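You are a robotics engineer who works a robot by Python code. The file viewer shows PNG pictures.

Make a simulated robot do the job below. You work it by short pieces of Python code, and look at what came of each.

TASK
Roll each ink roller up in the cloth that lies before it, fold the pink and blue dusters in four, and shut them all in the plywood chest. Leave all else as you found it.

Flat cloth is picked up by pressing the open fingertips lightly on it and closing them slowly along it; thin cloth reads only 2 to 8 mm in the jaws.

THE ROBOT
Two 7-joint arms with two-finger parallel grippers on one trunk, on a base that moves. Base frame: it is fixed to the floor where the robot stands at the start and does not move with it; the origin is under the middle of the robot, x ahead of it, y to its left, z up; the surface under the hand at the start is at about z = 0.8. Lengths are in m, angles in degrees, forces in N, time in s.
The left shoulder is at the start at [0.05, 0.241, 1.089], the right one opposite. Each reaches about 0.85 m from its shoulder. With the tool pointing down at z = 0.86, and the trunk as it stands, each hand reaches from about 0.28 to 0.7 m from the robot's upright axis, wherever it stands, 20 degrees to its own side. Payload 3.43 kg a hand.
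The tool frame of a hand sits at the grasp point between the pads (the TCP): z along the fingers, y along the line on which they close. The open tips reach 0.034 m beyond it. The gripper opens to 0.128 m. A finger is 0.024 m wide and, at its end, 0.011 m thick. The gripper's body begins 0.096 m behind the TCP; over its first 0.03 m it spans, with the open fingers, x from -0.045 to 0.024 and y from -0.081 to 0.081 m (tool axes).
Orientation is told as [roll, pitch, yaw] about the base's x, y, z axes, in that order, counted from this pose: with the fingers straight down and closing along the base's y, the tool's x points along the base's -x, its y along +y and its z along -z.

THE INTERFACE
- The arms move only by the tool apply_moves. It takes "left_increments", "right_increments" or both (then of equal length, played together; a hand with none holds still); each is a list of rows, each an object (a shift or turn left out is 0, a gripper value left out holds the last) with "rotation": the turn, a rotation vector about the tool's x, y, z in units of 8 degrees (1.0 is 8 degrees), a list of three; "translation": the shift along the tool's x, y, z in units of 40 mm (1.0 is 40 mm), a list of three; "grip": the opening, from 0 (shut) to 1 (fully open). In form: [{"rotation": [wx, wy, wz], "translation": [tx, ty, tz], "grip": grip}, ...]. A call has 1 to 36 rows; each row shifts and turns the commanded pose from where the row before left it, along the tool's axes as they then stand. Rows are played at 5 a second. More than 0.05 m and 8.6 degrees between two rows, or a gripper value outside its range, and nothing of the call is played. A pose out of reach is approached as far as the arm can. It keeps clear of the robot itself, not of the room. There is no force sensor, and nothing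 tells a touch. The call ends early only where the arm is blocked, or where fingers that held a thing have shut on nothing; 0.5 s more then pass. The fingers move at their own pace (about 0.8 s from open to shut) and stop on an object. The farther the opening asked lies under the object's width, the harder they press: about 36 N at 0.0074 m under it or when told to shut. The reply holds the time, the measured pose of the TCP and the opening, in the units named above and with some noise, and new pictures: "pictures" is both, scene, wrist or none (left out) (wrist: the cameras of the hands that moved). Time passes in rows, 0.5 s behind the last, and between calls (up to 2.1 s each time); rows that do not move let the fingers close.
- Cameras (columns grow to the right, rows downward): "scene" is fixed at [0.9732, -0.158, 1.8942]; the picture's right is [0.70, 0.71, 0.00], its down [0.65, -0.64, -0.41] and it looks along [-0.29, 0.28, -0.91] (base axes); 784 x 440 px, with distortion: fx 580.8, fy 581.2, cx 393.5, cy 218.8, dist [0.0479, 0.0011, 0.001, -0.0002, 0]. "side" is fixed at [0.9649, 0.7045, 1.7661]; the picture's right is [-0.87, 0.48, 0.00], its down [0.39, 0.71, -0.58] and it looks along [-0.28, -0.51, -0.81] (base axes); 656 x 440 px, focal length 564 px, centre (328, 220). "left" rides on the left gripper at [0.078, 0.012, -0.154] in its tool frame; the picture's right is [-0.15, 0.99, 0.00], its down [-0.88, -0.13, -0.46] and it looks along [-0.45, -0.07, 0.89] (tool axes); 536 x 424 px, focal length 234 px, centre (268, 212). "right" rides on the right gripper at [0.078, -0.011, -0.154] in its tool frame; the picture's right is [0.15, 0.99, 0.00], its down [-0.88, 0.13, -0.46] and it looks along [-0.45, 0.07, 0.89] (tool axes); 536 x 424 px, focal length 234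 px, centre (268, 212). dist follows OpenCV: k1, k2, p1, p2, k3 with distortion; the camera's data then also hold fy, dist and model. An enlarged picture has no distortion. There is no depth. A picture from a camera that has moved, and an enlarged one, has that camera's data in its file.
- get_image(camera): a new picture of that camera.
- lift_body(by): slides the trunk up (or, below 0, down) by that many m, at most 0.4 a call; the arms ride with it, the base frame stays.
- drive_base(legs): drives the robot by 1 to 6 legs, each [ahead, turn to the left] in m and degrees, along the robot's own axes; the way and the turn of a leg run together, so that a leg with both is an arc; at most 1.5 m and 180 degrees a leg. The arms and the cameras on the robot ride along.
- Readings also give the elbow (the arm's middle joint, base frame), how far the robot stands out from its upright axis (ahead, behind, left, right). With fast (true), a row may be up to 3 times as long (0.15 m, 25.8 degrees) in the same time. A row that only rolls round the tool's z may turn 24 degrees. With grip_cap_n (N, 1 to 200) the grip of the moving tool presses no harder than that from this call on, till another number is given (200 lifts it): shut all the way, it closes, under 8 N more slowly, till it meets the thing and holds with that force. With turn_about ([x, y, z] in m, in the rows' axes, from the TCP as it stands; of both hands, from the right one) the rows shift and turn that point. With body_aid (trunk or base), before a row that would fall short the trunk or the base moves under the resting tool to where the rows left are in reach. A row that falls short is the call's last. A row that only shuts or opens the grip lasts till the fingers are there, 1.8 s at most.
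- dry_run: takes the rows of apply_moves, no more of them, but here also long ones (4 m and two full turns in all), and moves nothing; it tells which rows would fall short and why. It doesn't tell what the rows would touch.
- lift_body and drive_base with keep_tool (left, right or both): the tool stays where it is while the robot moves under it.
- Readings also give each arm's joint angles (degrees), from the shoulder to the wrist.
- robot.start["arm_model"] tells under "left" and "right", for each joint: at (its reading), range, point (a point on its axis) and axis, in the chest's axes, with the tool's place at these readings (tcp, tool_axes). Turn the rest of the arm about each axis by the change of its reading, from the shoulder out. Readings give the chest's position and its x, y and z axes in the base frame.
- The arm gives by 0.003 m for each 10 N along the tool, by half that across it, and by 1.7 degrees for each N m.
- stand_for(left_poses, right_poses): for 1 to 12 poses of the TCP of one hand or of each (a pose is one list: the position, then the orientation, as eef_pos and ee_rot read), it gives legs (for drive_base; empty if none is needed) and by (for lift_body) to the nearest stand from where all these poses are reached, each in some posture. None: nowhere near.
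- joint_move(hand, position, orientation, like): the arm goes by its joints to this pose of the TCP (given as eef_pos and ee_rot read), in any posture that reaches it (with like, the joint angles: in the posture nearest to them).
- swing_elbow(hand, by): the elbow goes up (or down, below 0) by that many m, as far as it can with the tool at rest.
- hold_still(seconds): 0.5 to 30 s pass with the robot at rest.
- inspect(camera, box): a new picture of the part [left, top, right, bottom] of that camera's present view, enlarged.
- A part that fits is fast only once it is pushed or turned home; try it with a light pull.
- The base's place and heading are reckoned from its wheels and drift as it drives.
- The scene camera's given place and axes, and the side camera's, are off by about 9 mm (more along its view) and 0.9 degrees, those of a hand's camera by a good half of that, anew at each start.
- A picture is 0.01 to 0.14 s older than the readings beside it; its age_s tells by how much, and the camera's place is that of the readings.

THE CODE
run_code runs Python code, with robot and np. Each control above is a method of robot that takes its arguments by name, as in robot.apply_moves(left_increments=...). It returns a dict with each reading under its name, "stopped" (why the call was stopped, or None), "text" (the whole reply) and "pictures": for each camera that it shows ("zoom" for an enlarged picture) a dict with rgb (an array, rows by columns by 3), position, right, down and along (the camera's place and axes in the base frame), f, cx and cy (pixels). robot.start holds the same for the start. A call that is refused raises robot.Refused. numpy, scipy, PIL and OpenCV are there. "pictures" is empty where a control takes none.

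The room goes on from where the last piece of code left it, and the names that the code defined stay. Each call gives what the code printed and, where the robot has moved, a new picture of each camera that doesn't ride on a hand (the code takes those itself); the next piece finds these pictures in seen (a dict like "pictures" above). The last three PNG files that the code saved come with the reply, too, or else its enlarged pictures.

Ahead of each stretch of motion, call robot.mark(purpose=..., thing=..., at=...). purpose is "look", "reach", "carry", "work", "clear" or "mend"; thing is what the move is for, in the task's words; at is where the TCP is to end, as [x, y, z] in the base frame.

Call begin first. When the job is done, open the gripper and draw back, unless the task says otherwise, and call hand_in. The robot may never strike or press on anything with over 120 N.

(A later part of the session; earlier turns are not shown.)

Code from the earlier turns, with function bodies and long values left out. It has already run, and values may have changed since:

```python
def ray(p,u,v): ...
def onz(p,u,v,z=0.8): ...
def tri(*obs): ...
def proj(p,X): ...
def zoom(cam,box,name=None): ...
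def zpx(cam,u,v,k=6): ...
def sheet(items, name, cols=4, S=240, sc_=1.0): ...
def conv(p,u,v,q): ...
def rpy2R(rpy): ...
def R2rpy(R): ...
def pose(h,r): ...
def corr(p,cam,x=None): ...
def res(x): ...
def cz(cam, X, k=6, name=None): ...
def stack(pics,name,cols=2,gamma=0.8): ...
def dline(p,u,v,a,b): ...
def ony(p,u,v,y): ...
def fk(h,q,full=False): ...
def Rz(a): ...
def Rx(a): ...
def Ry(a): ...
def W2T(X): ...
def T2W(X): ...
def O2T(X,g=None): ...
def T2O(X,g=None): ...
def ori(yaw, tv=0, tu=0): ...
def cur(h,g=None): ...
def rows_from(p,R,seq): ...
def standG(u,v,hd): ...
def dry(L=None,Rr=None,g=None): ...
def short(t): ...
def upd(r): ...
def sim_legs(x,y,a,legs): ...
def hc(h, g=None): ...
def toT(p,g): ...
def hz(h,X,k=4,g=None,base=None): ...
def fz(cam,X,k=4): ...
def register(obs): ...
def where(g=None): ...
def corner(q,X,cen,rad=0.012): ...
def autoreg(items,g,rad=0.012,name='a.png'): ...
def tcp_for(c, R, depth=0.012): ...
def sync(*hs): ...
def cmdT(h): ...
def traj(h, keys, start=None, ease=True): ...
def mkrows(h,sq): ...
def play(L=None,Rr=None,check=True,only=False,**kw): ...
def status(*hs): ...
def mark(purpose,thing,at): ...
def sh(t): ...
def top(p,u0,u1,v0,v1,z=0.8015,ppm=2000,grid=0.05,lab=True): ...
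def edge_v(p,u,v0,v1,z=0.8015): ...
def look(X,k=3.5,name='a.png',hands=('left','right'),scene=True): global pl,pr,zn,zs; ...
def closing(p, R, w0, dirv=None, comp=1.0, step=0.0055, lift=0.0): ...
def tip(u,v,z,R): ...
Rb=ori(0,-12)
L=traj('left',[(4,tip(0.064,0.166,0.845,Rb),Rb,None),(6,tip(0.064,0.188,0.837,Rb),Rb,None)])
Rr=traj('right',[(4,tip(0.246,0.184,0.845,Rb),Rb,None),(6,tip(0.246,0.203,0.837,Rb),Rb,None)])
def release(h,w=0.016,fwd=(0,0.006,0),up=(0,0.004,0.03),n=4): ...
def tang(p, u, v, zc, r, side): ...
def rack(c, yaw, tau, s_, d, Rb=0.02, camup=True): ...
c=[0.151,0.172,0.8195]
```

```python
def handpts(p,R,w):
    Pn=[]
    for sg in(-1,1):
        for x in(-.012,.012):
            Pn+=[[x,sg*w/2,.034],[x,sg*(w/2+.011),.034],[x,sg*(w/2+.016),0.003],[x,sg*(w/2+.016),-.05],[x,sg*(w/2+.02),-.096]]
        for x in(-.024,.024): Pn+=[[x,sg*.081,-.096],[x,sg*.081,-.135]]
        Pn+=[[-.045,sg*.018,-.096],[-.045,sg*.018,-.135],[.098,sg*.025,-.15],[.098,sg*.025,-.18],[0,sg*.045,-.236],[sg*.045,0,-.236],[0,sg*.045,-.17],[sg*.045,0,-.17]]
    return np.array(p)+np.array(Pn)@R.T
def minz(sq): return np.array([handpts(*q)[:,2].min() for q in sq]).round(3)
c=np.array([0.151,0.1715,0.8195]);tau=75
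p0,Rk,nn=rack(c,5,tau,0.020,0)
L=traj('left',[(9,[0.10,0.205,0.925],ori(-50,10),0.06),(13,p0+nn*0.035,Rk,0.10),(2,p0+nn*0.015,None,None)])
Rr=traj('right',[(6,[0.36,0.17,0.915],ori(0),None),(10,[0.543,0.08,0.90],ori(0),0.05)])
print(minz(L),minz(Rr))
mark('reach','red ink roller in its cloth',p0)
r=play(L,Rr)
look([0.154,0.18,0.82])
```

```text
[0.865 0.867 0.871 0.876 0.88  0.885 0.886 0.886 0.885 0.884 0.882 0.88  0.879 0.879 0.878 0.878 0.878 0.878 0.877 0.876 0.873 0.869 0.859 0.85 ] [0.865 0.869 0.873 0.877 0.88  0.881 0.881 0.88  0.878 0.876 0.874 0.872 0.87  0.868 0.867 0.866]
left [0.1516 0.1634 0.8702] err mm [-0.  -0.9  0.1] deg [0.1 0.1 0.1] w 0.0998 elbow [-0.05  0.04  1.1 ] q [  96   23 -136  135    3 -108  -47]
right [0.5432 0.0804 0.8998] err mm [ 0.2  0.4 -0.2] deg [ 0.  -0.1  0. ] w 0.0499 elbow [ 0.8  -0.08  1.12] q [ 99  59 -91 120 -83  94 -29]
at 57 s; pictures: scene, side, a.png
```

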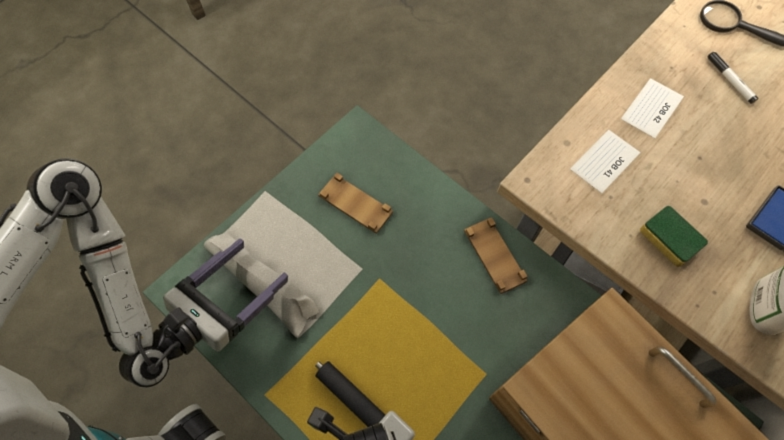

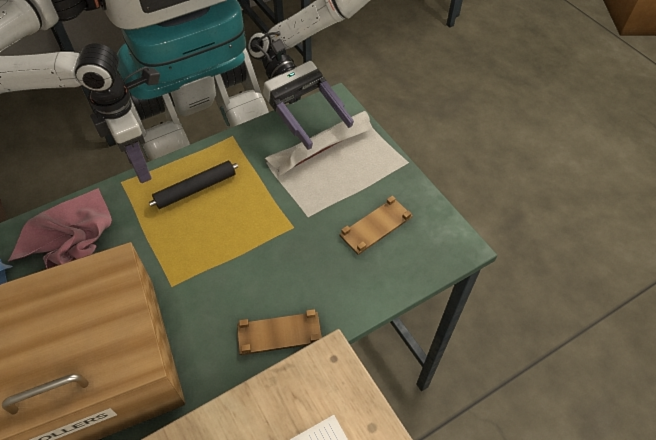

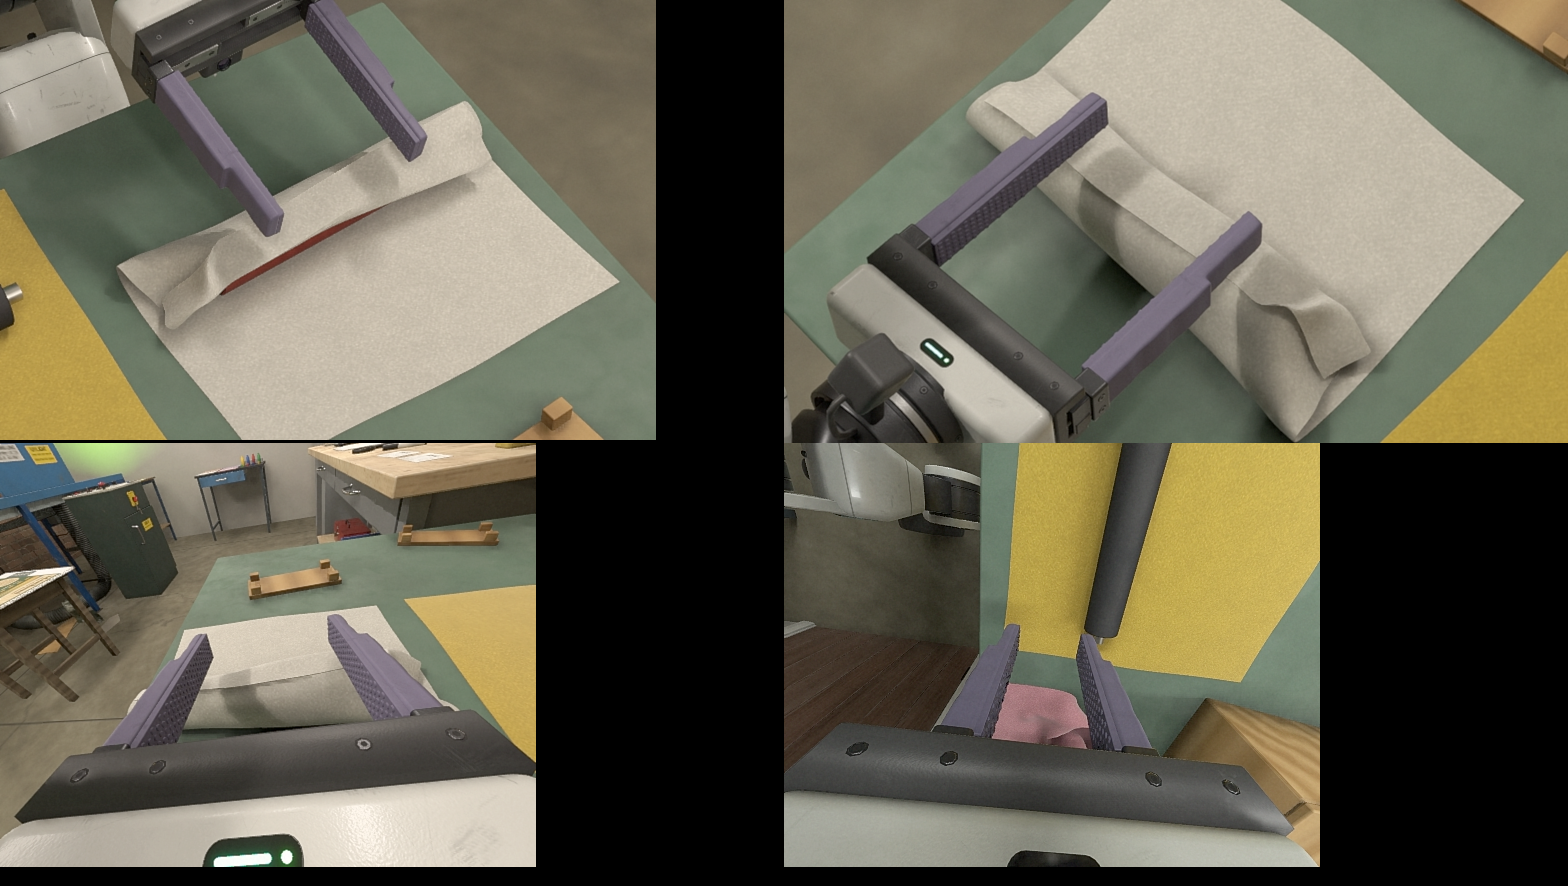

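```python
def stroke(c,yaw,tau,s0,d0,d1,Rb0,Rb1,w,step=0.005):
    n=max(int(round(abs(d1-d0)/step)),1)
    return [(*rack(c,yaw,tau,s0,d,Rb)[:2],w) for d,Rb in zip(np.linspace(d0,d1,n+1)[1:],np.linspace(Rb0,Rb1,n+1)[1:])]
p0,Rk,nn=rack(c,5,tau,0.020,0,0.0195)
mark('work','red ink roller in its cloth',rack(c,5,tau,0.020,0.09)[0])
L=traj('left',[(4,p0,Rk,None)])
r=play(L)
r=play(stroke(c,5,tau,0.020,0,0.04,0.0195,0.0205,0.10,0.004))
look([0.154,0.22,0.82],hands=('left',))
```

```text
left [0.1518 0.1594 0.856 ] err mm [-0.2 -1.   0.9] deg [0.1 0.1 0.2] w 0.0998 elbow [-0.07  0.03  1.07] q [  89   26 -132  134   -3 -109  -52]
left [0.1454 0.2384 0.8453] err mm [ 0.3 -0.6 -0.4] deg [0.1 0.2 0.2] w 0.0998 elbow [-0.09  0.02  1.06] q [  86   32 -125  120   -5  -92  -59]
at 61 s; pictures: scene, side, a.png
```

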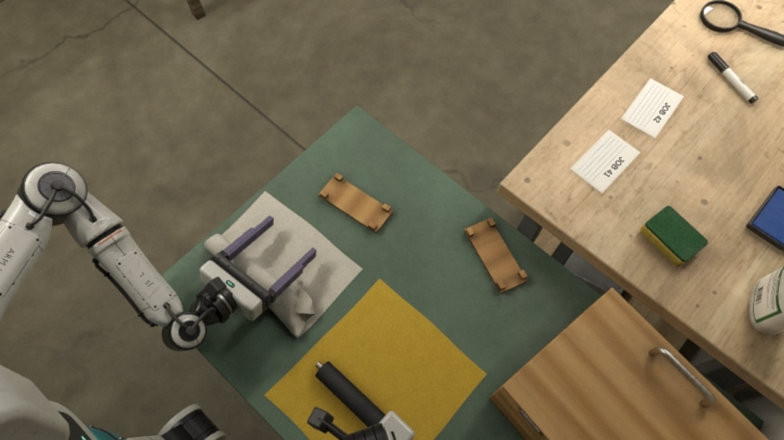

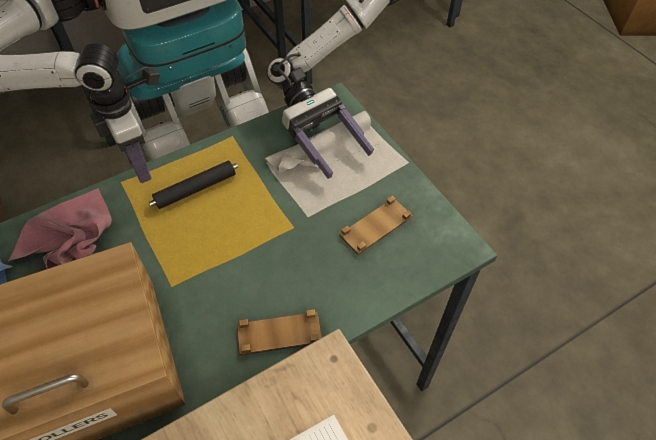

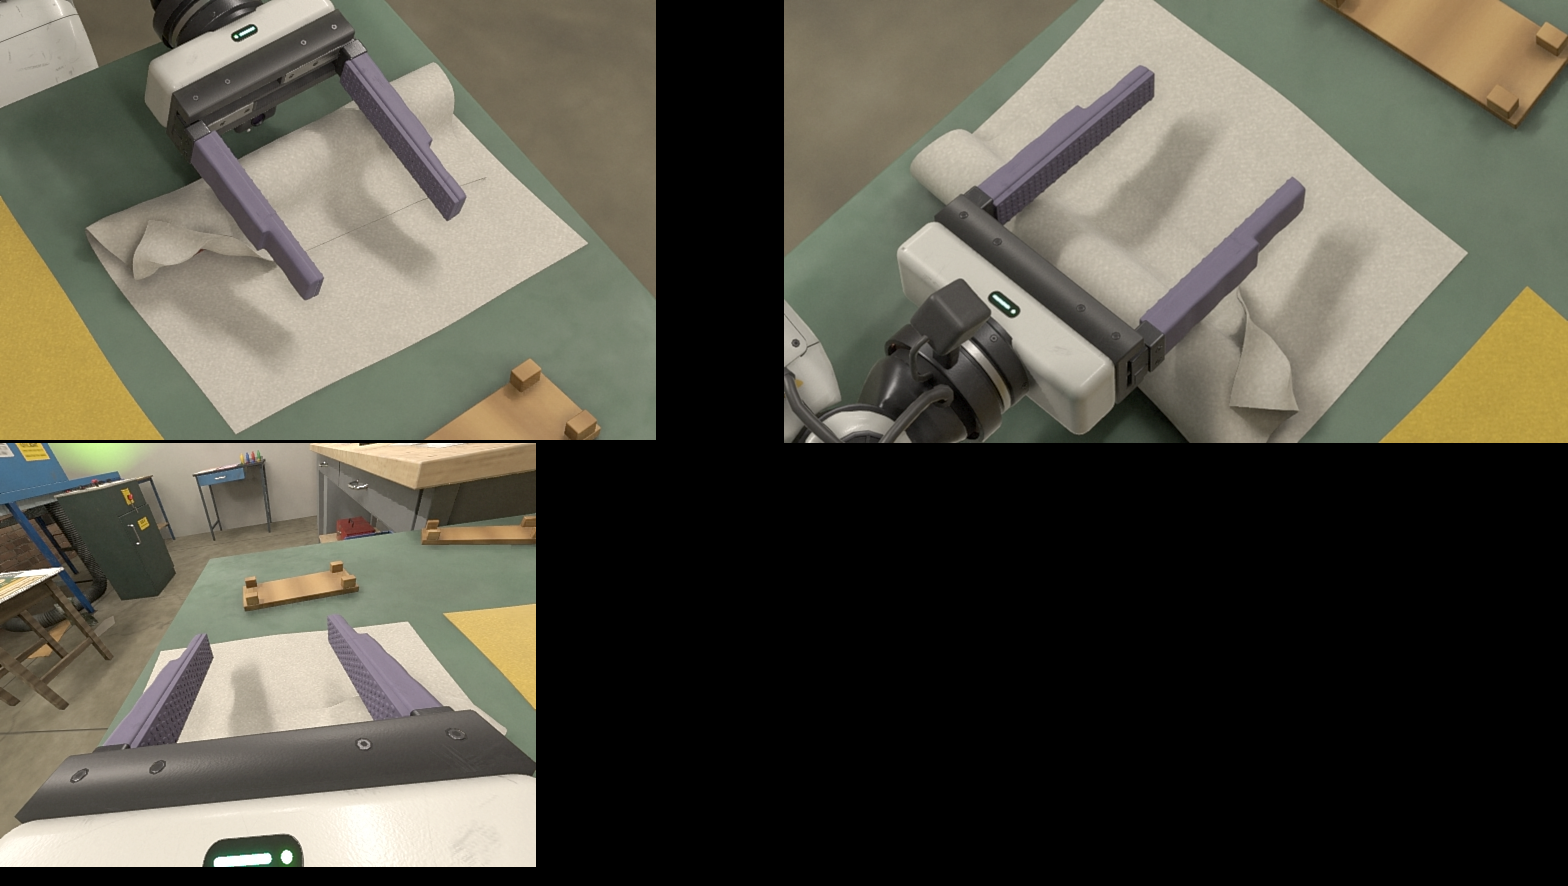

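```python
print('rear side',[tang(zs,*w,0.819,0.0195,1) for w in[(290,135),(240,158),(175,190),(400,80)]])
print('edge',[onz(zs,*w,0.8035) for w in[(486,178),(410,208),(310,250),(275,266)]])
z3=fz('side',[0.154,0.2,0.82],4.5);z4=fz('scene',[0.154,0.19,0.82],3.6);z5=hz('right',[0.26,0.18,0.82],2.5)
stack([z3,z4,z5],'a.png',gamma=1.1)
stack([top(z3,-0.02,0.32,0.1,0.35,0.819,2000,0.02),top(z4,-0.02,0.32,0.1,0.35,0.819,2000,0.02)],'b.png',gamma=1.1)
```

```text
rear side [(np.float64(0.1368), np.float64(0.1683)), (np.float64(0.1754), np.float64(0.1693)), (np.float64(0.2254), np.float64(0.1721)), (np.float64(0.0471), np.float64(0.1627))]
edge [array([0.038 , 0.2299, 0.8035]), array([0.0953, 0.2264, 0.8035]), array([0.1697, 0.2237, 0.8035]), array([0.1958, 0.2238, 0.8035])]
at 61 s; pictures: a.png, b.png
```

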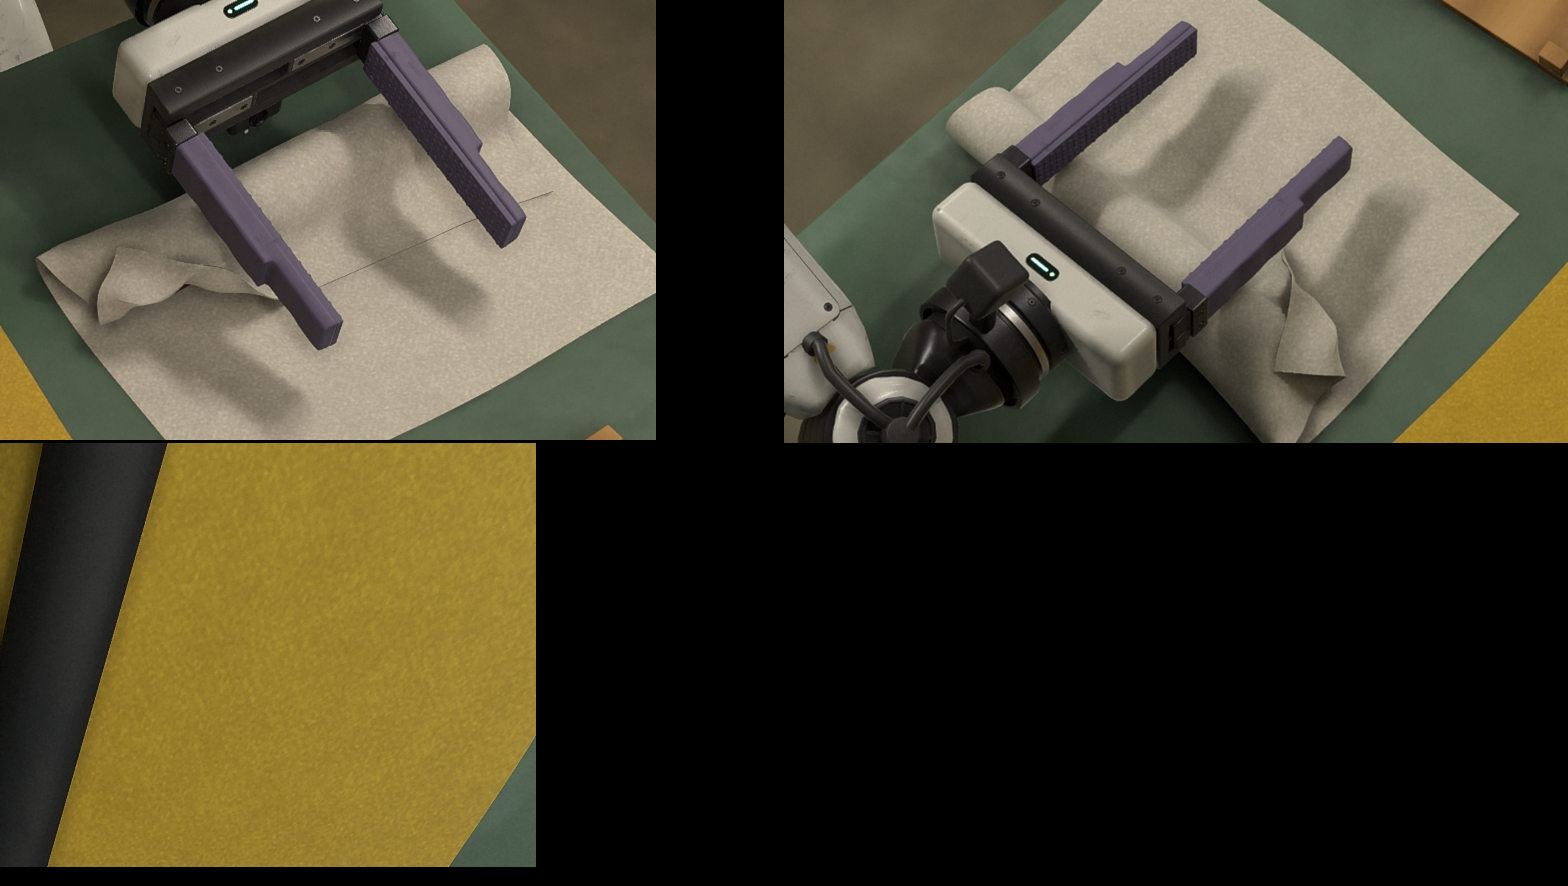

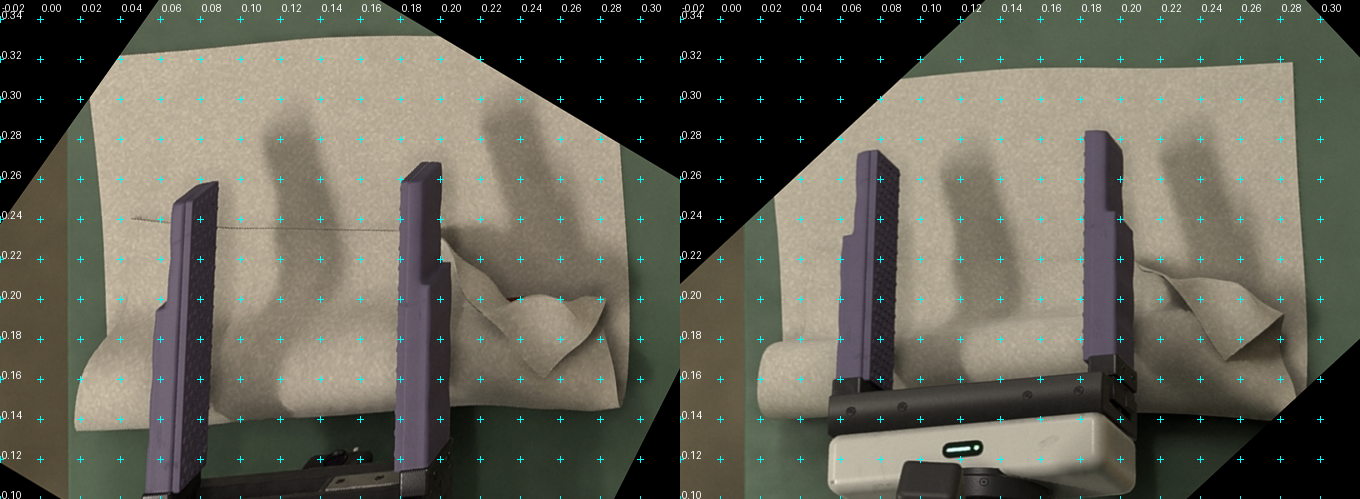

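```python
c=np.array([0.151,0.171,0.8195]);YW=4.5;wR=0.124
p0,Rk,nn=rack(c,YW,tau,-0.056,0,0.0167)
mark('mend','red ink roller in its cloth',rack(c,YW,tau,-0.056,-0.035)[0])
r=play(traj('left',[(3,p0+nn*0.008,Rk,wR),(4,p0,None,None)]))
def press(h,nn): return float((cur(h)[0]-cmdT(h)[0])@nn*1000)
print('press',press('left',nn))
if press('left',nn)<1.2:
    dz=(1.8-max(press('left',nn),0))/1000;c[2]-=dz
    r=play(traj('left',[(2,rack(c,YW,tau,-0.056,0,0.0167)[0],None,None)]));print('press',press('left',nn))
r=play(stroke(c,YW,tau,-0.056,0,-0.034,0.0167,0.0167,wR,0.004));print('press',press('left',nn))
look([0.154,0.17,0.82],hands=('left',))
```

```text
left [0.1464 0.2322 0.8341] err mm [ 0.2 -0.1  1.4] deg [ 0.1 -0.1  0.3] w 0.1238 elbow [-0.09  0.02  1.05] q [  85   31 -126  120   -7  -93  -58]
press 1.2825505085351157
left [0.1521 0.1656 0.8432] err mm [ 0.7 -0.1  1.7] deg [ 0.1 -0.4  0.4] w 0.1238 elbow [-0.1   0.01  1.02] q [  77   33 -122  131  -13 -105  -64]
press 1.5805492607873828
at 64 s; pictures: scene, side, a.png
```

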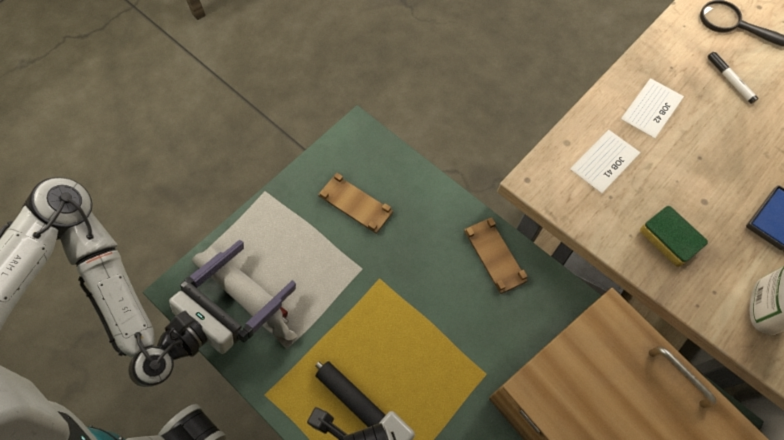

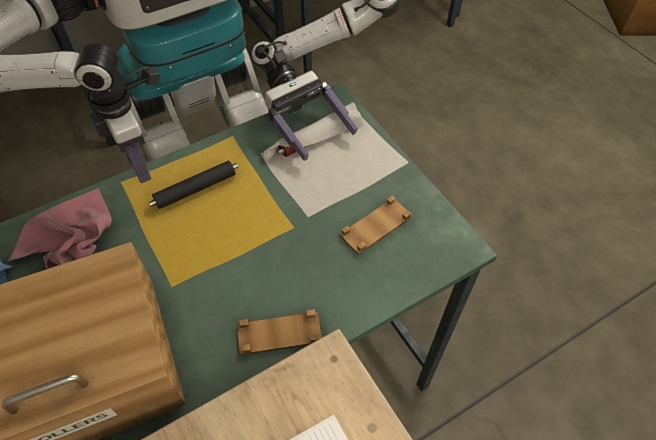

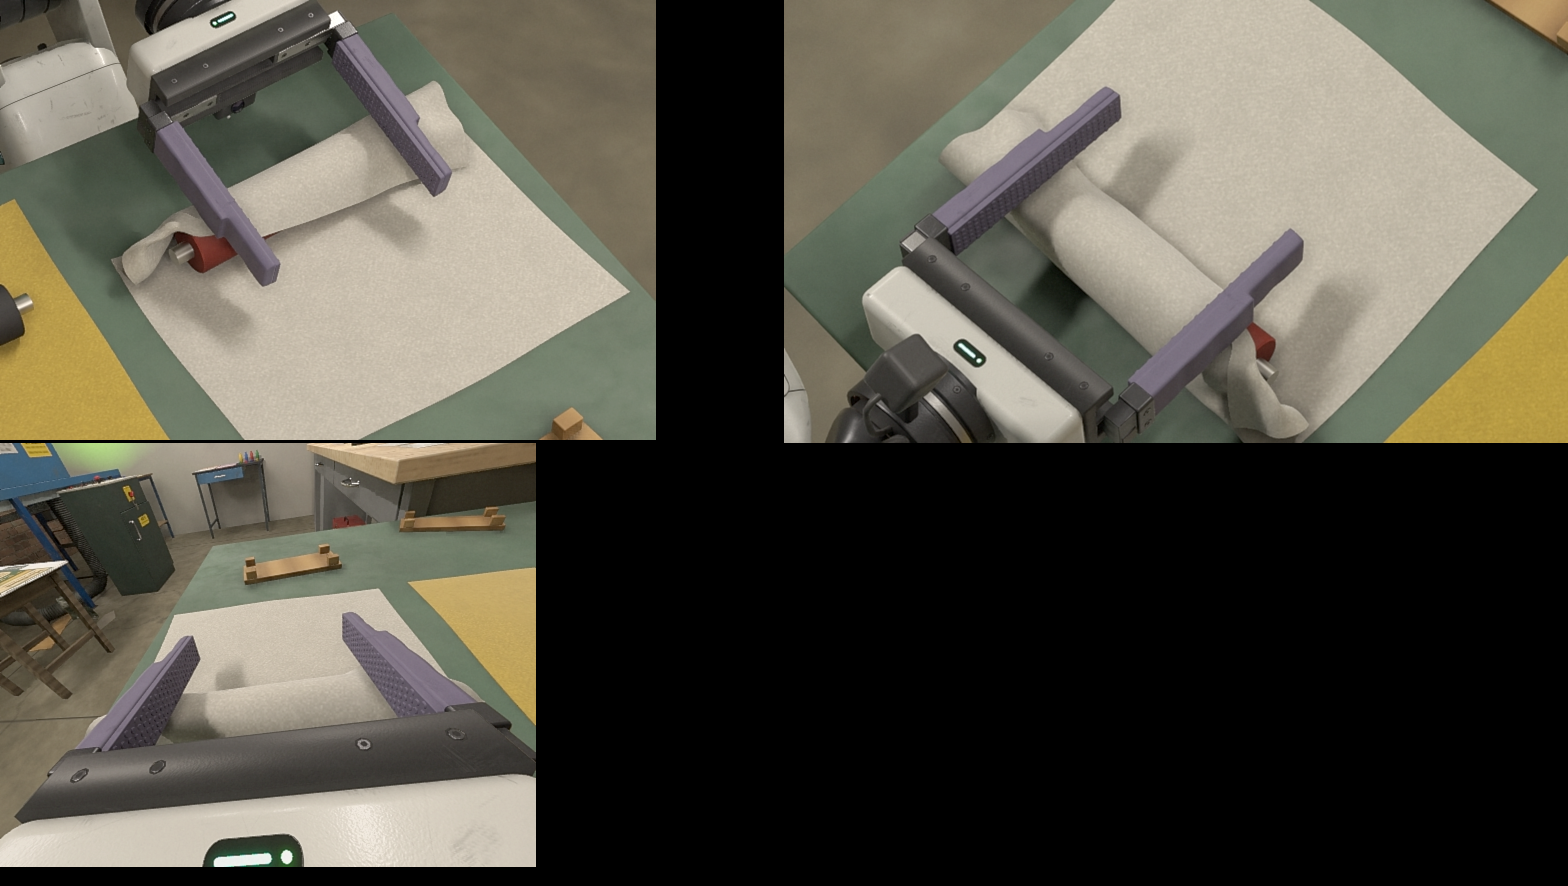

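```python
mark('work','red ink roller in its cloth',rack(c,YW,tau,-0.056,0.012)[0])
r=play(stroke(c,YW,tau,-0.056,-0.034,-0.012,0.0167,0.0167,wR,0.003));print('press',press('left',nn))
z3=fz('side',[0.154,0.17,0.82],5);z4=fz('scene',[0.154,0.17,0.82],3.8)
stack([z3,z4],'a.png',gamma=1.1)
```

```text
left [0.148  0.2087 0.8371] err mm [ 0.  -0.1  1.3] deg [ 0.  -0.2  0.4] w 0.1238 elbow [-0.1   0.01  1.02] q [  78   34 -120  124  -11  -97  -64]
press 1.1883001357607663
at 66 s; pictures: scene, side, a.png
```

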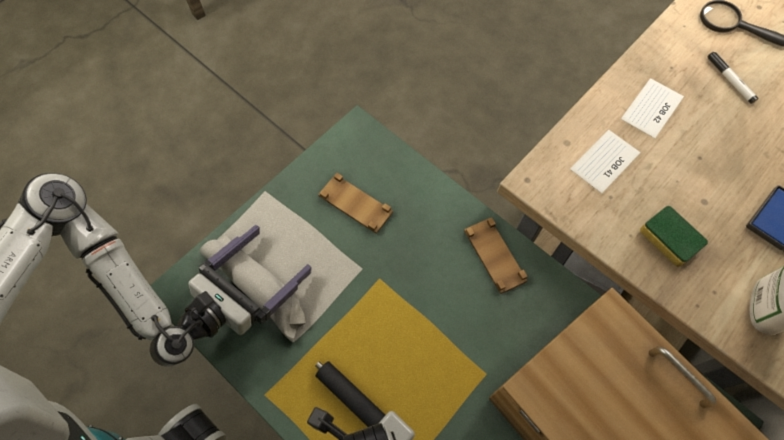

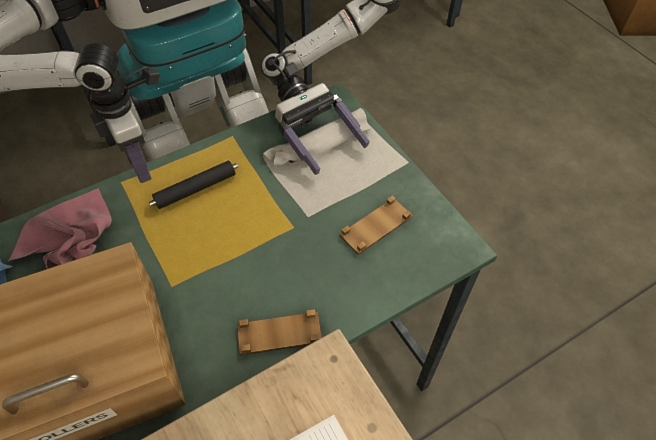

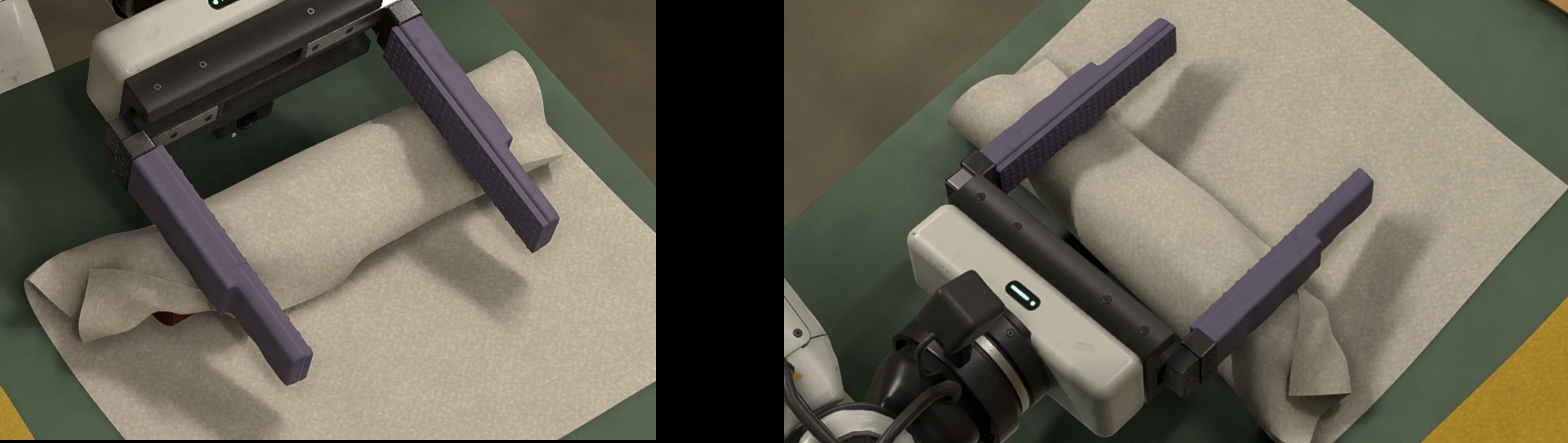

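```python
r=play(stroke(c,YW,tau,-0.056,-0.012,0.013,0.0167,0.0172,wR,0.004));print('press',press('left',nn))
z3=fz('side',[0.154,0.19,0.82],5);z4=fz('scene',[0.154,0.19,0.82],3.8)
stack([z3,z4],'a.png',gamma=1.1)
```

```text
left [0.1442 0.2571 0.8306] err mm [ 0.  -0.8  0.8] deg [-0.3  0.  -0.1] w 0.1238 elbow [-0.1   0.01  1.03] q [  81   34 -119  116   -8  -87  -63]
press 0.5214521437386261
at 68 s; pictures: scene, side, a.png
```

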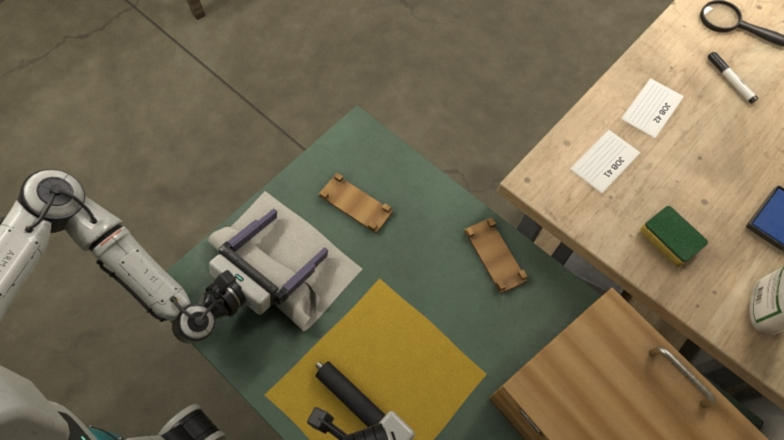

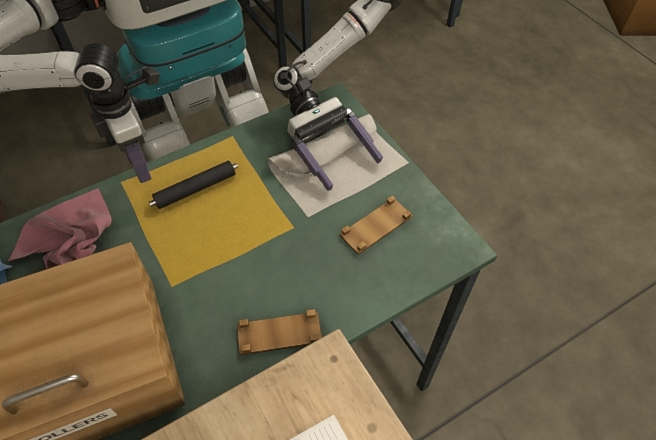

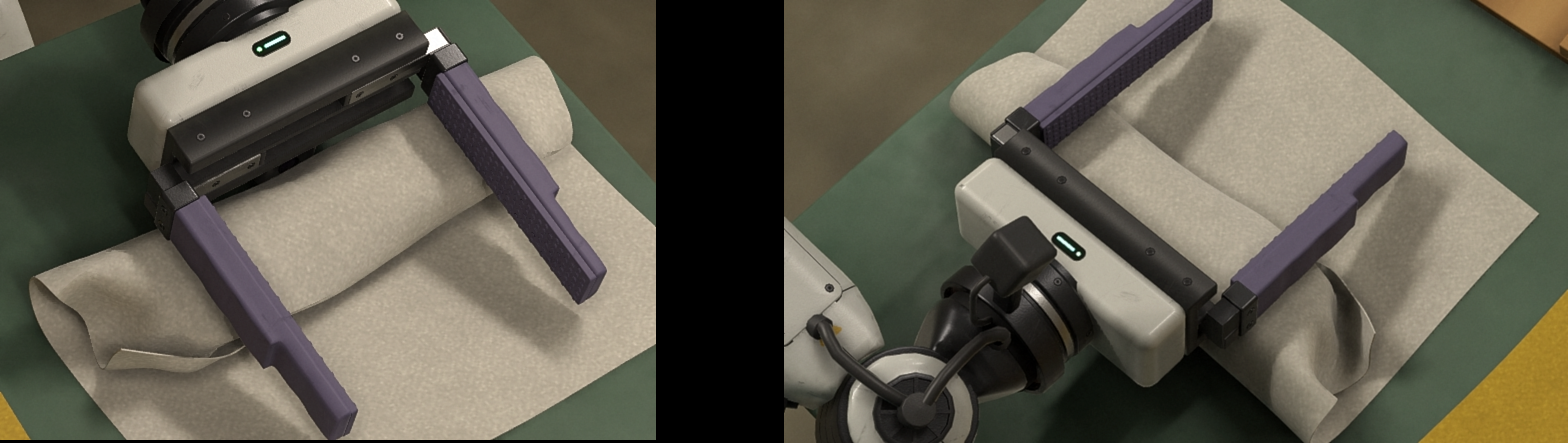

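```python
c=np.array([0.150,0.184,0.8195])
pc=cmdT('left')[0];p0,Rk,nn=rack(c,YW,tau,0.027,0,0.017)
mark('work','red ink roller in its cloth',p0)
r=play(traj('left',[(2,pc+nn*0.012,None,None),(5,p0+nn*0.012,None,None)]))
z3=fz('side',[0.154,0.19,0.82],5);z4=fz('scene',[0.154,0.19,0.82],3.8)
stack([z3,z4],'a.png',gamma=1.1)
stack([top(z3,-0.02,0.32,0.1,0.35,0.819,2000,0.02),top(z4,-0.02,0.32,0.1,0.35,0.819,2000,0.02)],'b.png',gamma=1.1)
```

```text
left [0.1516 0.1678 0.8659] err mm [ 0.4 -0.8 -0.2] deg [-0.1 -0.  -0.2] w 0.1238 elbow [-0.1   0.01  1.03] q [  80   34 -120  134  -10 -105  -66]
at 70 s; pictures: scene, side, a.png, b.png
```

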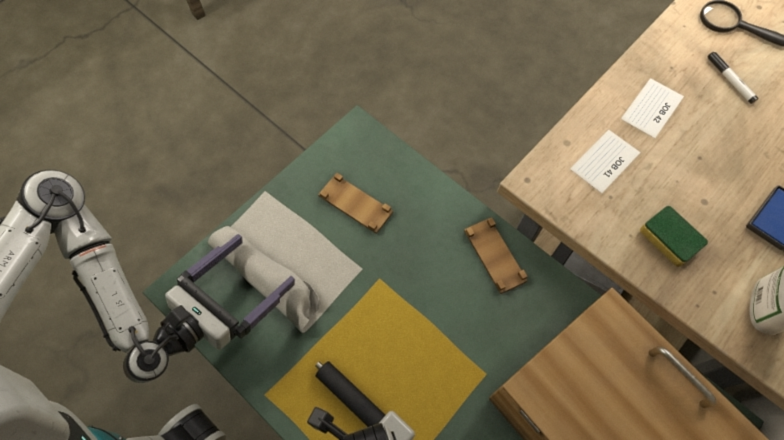

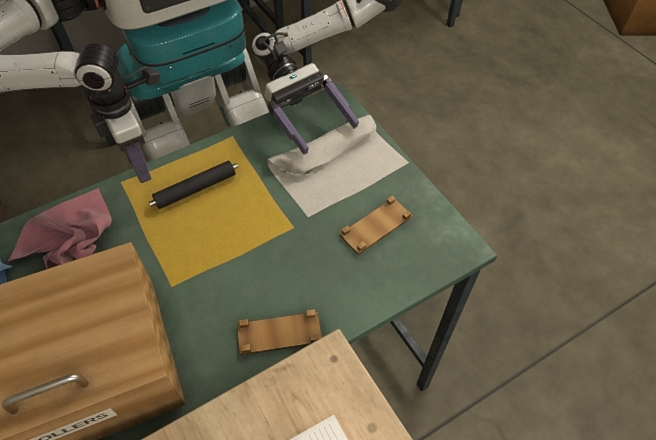

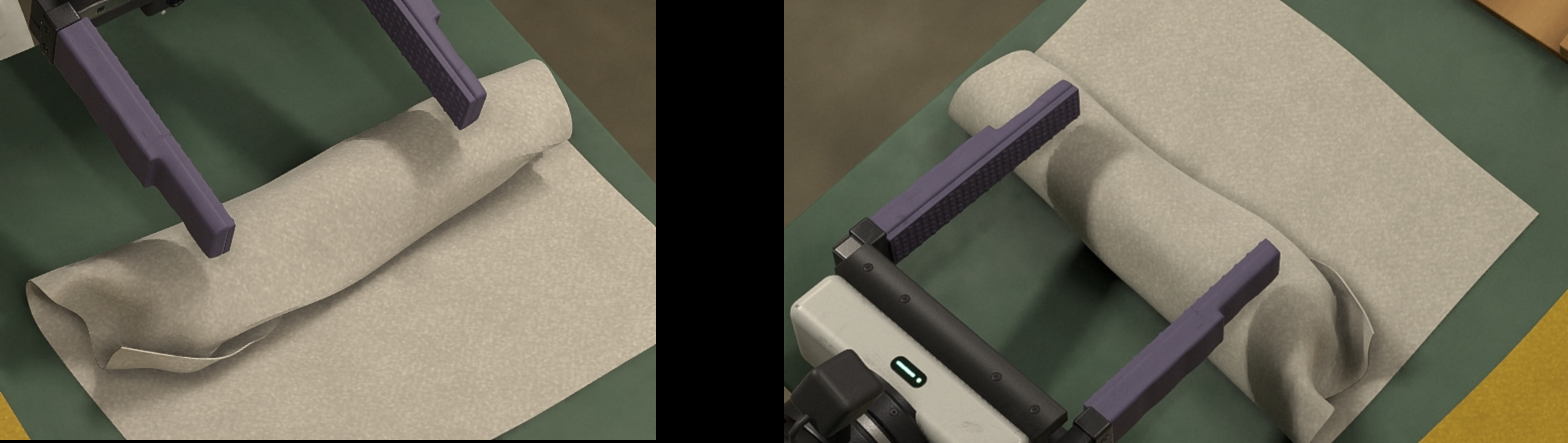

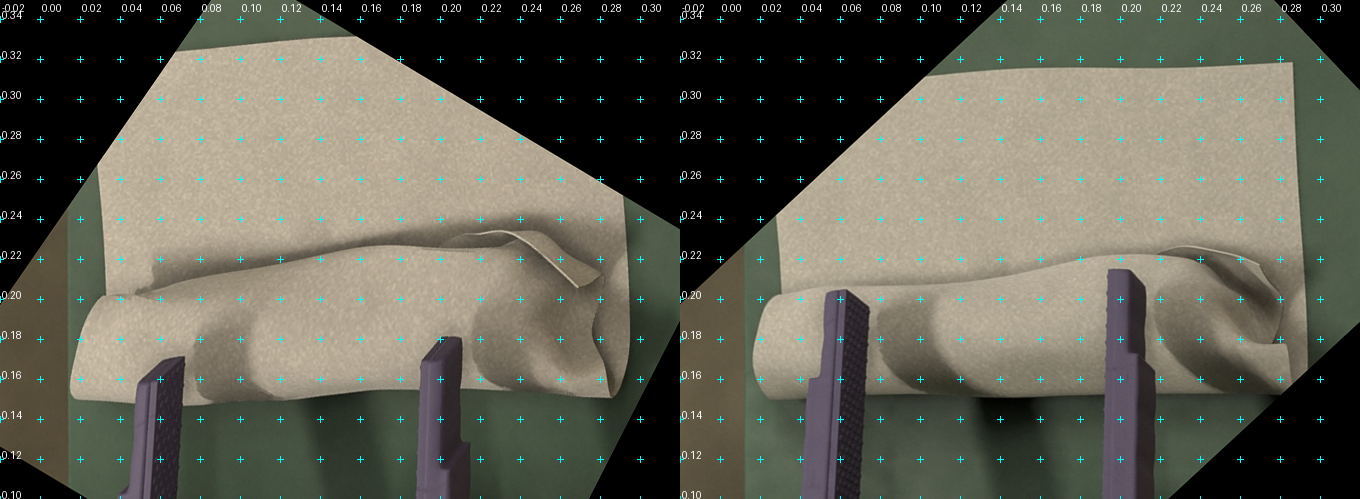

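```python
c=np.array([0.150,0.177,0.8195]);YW=3.5;s0=0.024;Rb=0.0163
p0,Rk,nn=rack(c,YW,tau,s0,0,Rb)
r=play(traj('left',[(4,p0,Rk,None)]));pz=press('left',nn);print('press',pz)
d=0
for d1 in(0.03,0.06):
    Rb1=float(np.clip(Rb+(pz-2.0)/1000,0.015,0.023))
    r=play(stroke(c,YW,tau,s0,d,d1,Rb,Rb1,wR,0.005));pz=press('left',nn);print('press',pz,Rb1)
    d,Rb=d1,Rb1
    if pz<0.5: break
z3=fz('side',[0.154,0.23,0.82],5);z4=fz('scene',[0.154,0.23,0.82],3.8)
stack([z3,z4],'a.png',gamma=1.1)
```

```text
left [0.151  0.1612 0.8553] err mm [0.1 0.  2.3] deg [ 0.2 -0.1  0.5] w 0.1238 elbow [-0.1   0.01  1.02] q [  79   34 -122  134  -13 -106  -65]
press 2.17825844713033
left [0.1466 0.22   0.8489] err mm [-0.7 -0.1  3.4] deg [ 0.2 -0.4  0.2] w 0.1236 elbow [-0.11  0.01  1.04] q [  81   36 -120  124  -10  -93  -64]
press 3.323965554684439 0.01647825844713033
left [0.143  0.2789 0.8413] err mm [-0.7 -0.4  2.3] deg [-0.2 -0.2 -0.1] w 0.1236 elbow [-0.11  0.01  1.04] q [  83   35 -118  113   -7  -82  -64]
press 2.1613157644394407 0.01780222400181477
at 74 s; pictures: scene, side, a.png
```

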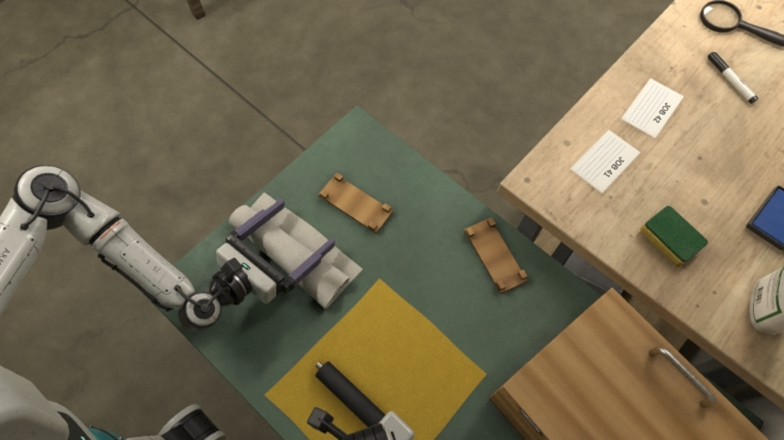

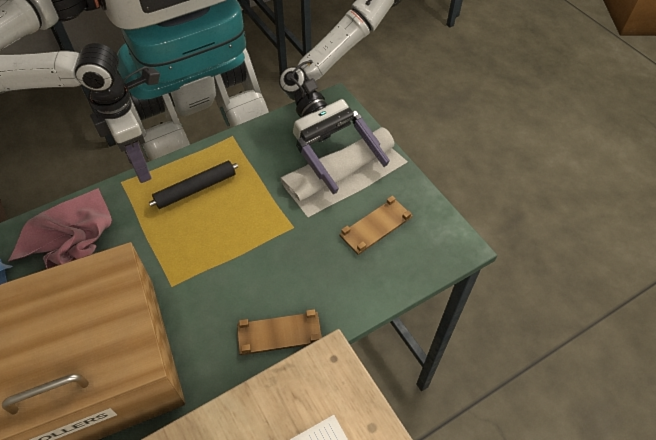

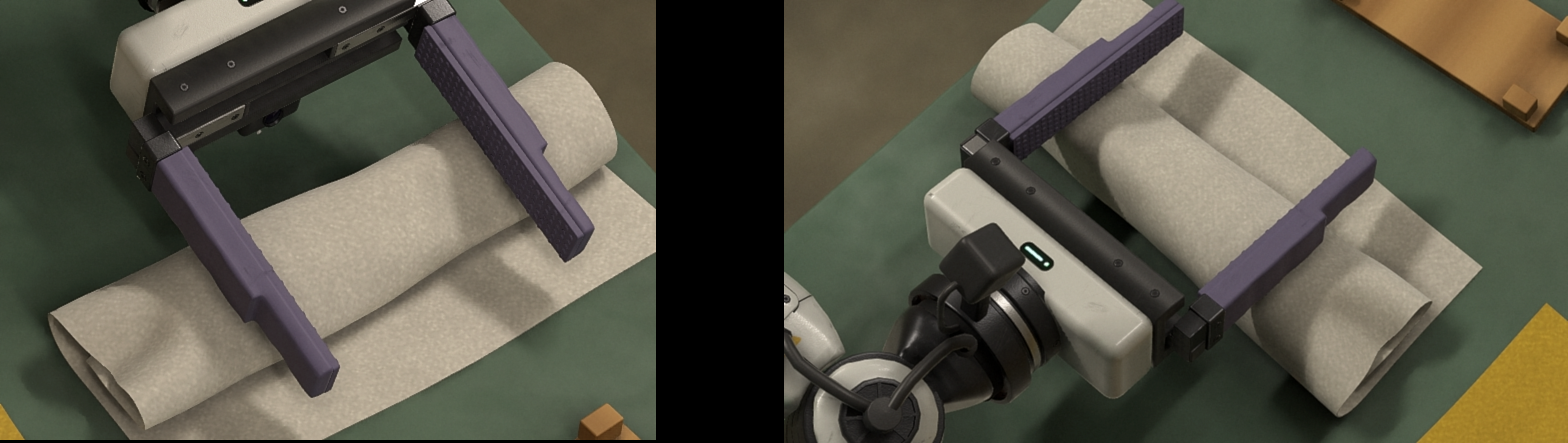

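```python
Rb1=Rb+0.0006
mark('work','red ink roller in its cloth',rack(c,YW,tau,s0,0.09,Rb1)[0])
r=play(stroke(c,YW,tau,s0,d,0.09,Rb,Rb1,wR,0.005));pz=press('left',nn);print('press',pz,Rb1);Rb=Rb1
c=c+Rz(YW)@[0,0.09,0]
pc=cmdT('left')[0];p0,Rk,nn=rack(c,YW,tau,0.012,0,Rb)
r=play(traj('left',[(2,pc+nn*0.016,None,None),(5,p0+nn*0.016,None,None)]))
z3=fz('side',[0.154,0.27,0.82],5);z4=fz('scene',[0.154,0.27,0.82],3.8)
stack([z3,z4],'a.png',gamma=1.1)
stack([top(z3,-0.02,0.32,0.18,0.38,0.821,2000,0.02),top(z4,-0.02,0.32,0.18,0.38,0.821,2000,0.02)],'b.png',gamma=1.1);print(c)
```

```text
left [0.1395 0.3378 0.8332] err mm [-0.7 -0.5  1.4] deg [-0.3 -0.1 -0.1] w 0.1236 elbow [-0.09  0.02  1.05] q [  83   32 -118  100   -5  -72  -64]
press 1.2396686157342016 0.01840222400181477
left [0.1446 0.2664 0.8675] err mm [ 0.2 -0.8  0.1] deg [-0.2  0.   0.1] w 0.1238 elbow [-0.11  0.01  1.06] q [  86   36 -118  118   -4  -85  -66]
[0.1445 0.2668 0.8195]
at 78 s; pictures: scene, side, a.png, b.png
```

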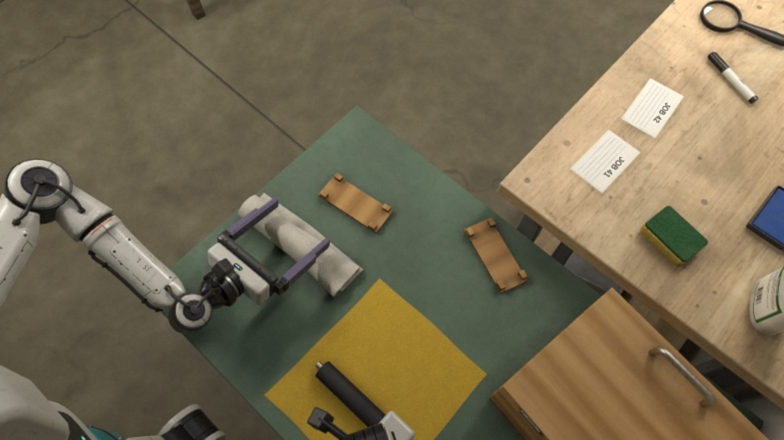

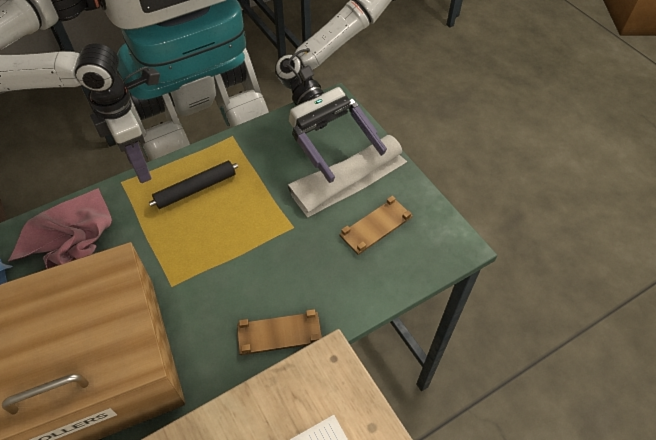

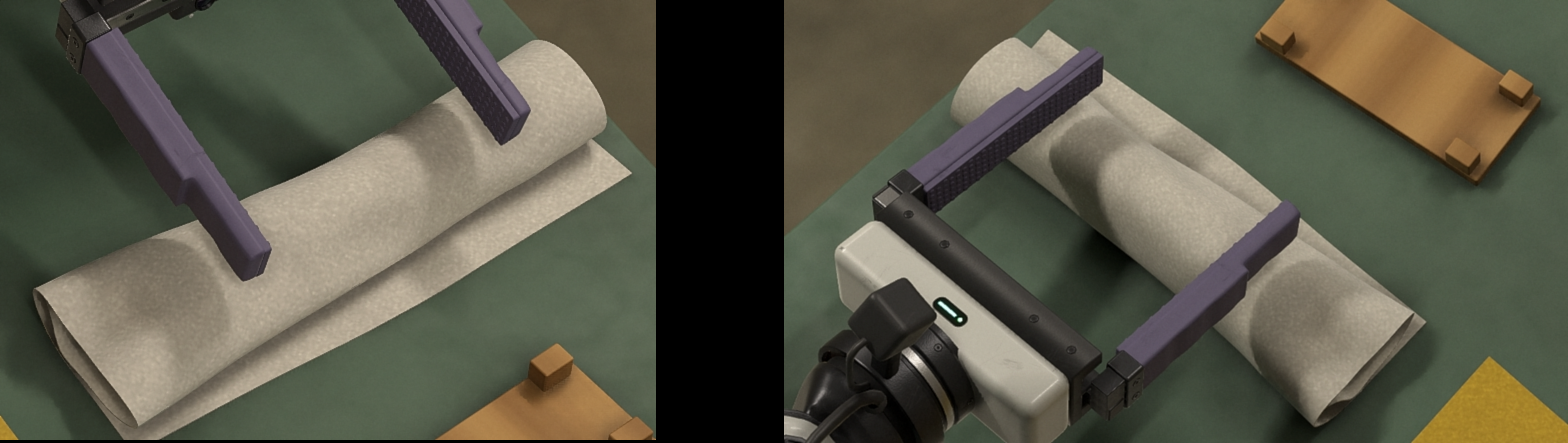

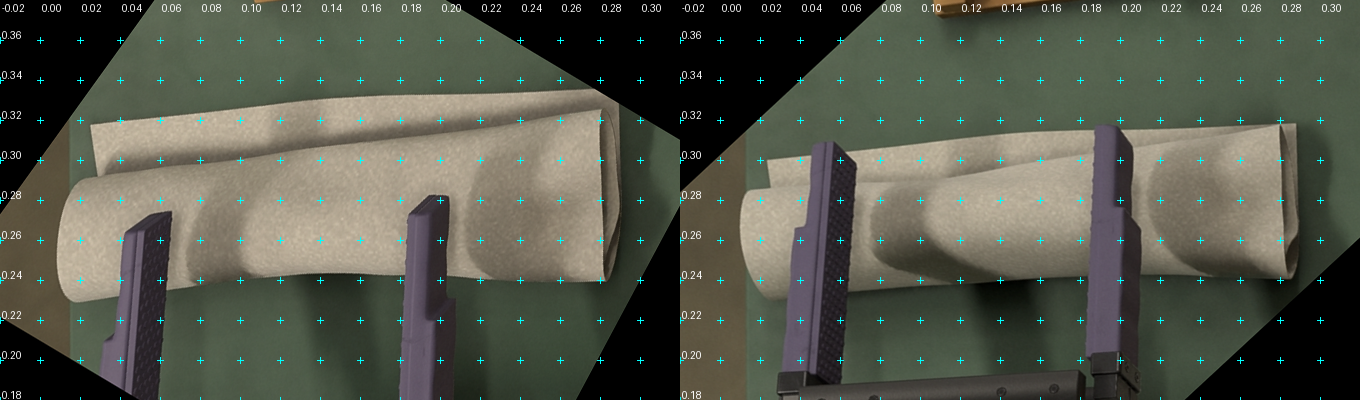

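```python
c=np.array([0.1445,0.265,0.8195]);s0=0.012;Rb=0.0180
p0,Rk,nn=rack(c,YW,tau,s0,0,Rb)
mark('work','red ink roller in its cloth',rack(c,YW,tau,s0,0.042,Rb)[0])
r=play(traj('left',[(4,p0,Rk,None)]));pz=press('left',nn);print('press',pz)
Rb1=float(np.clip(Rb+(pz-2.0)/1000,0.015,0.023))
r=play(stroke(c,YW,tau,s0,0,0.042,Rb,Rb1,wR,0.0045));pz=press('left',nn);print('press',pz,Rb1)
pc=cmdT('left')[0]
mark('clear','red ink roller in its cloth',pc+[0,-0.02,0.05])
r=play(traj('left',[(3,pc+nn*0.016,None,None),(3,pc+[0,-0.02,0.05],None,None)]))
z3=fz('side',[0.154,0.30,0.82],5);z4=fz('scene',[0.154,0.30,0.82],3.8)
stack([z3,z4],'a.png',gamma=1.1)
stack([top(z3,-0.02,0.32,0.2,0.4,0.821,2000,0.02),top(z4,-0.02,0.32,0.2,0.4,0.821,2000,0.02)],'b.png',gamma=1.1)
```

```text
left [0.1453 0.2615 0.8528] err mm [0.5 0.3 1.2] deg [ 0.  -0.1  0. ] w 0.1236 elbow [-0.11  0.01  1.05] q [  83   35 -118  118   -7  -86  -65]
press 1.241788817554712
left [0.1394 0.3434 0.8429] err mm [-0.3  0.   2.9] deg [-0.2 -0.4  0.2] w 0.1236 elbow [-0.09  0.02  1.05] q [  84   32 -117  100   -4  -71  -64]
press 2.825566951125183 0.017241788817554712
left [0.1403 0.3222 0.8893] err mm [ 0.6 -1.2 -0.7] deg [-0.3  0.  -0. ] w 0.1238 elbow [-0.11  0.01  1.08] q [  89   35 -115  110    1  -75  -69]
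at 83 s; pictures: scene, side, a.png, b.png
```

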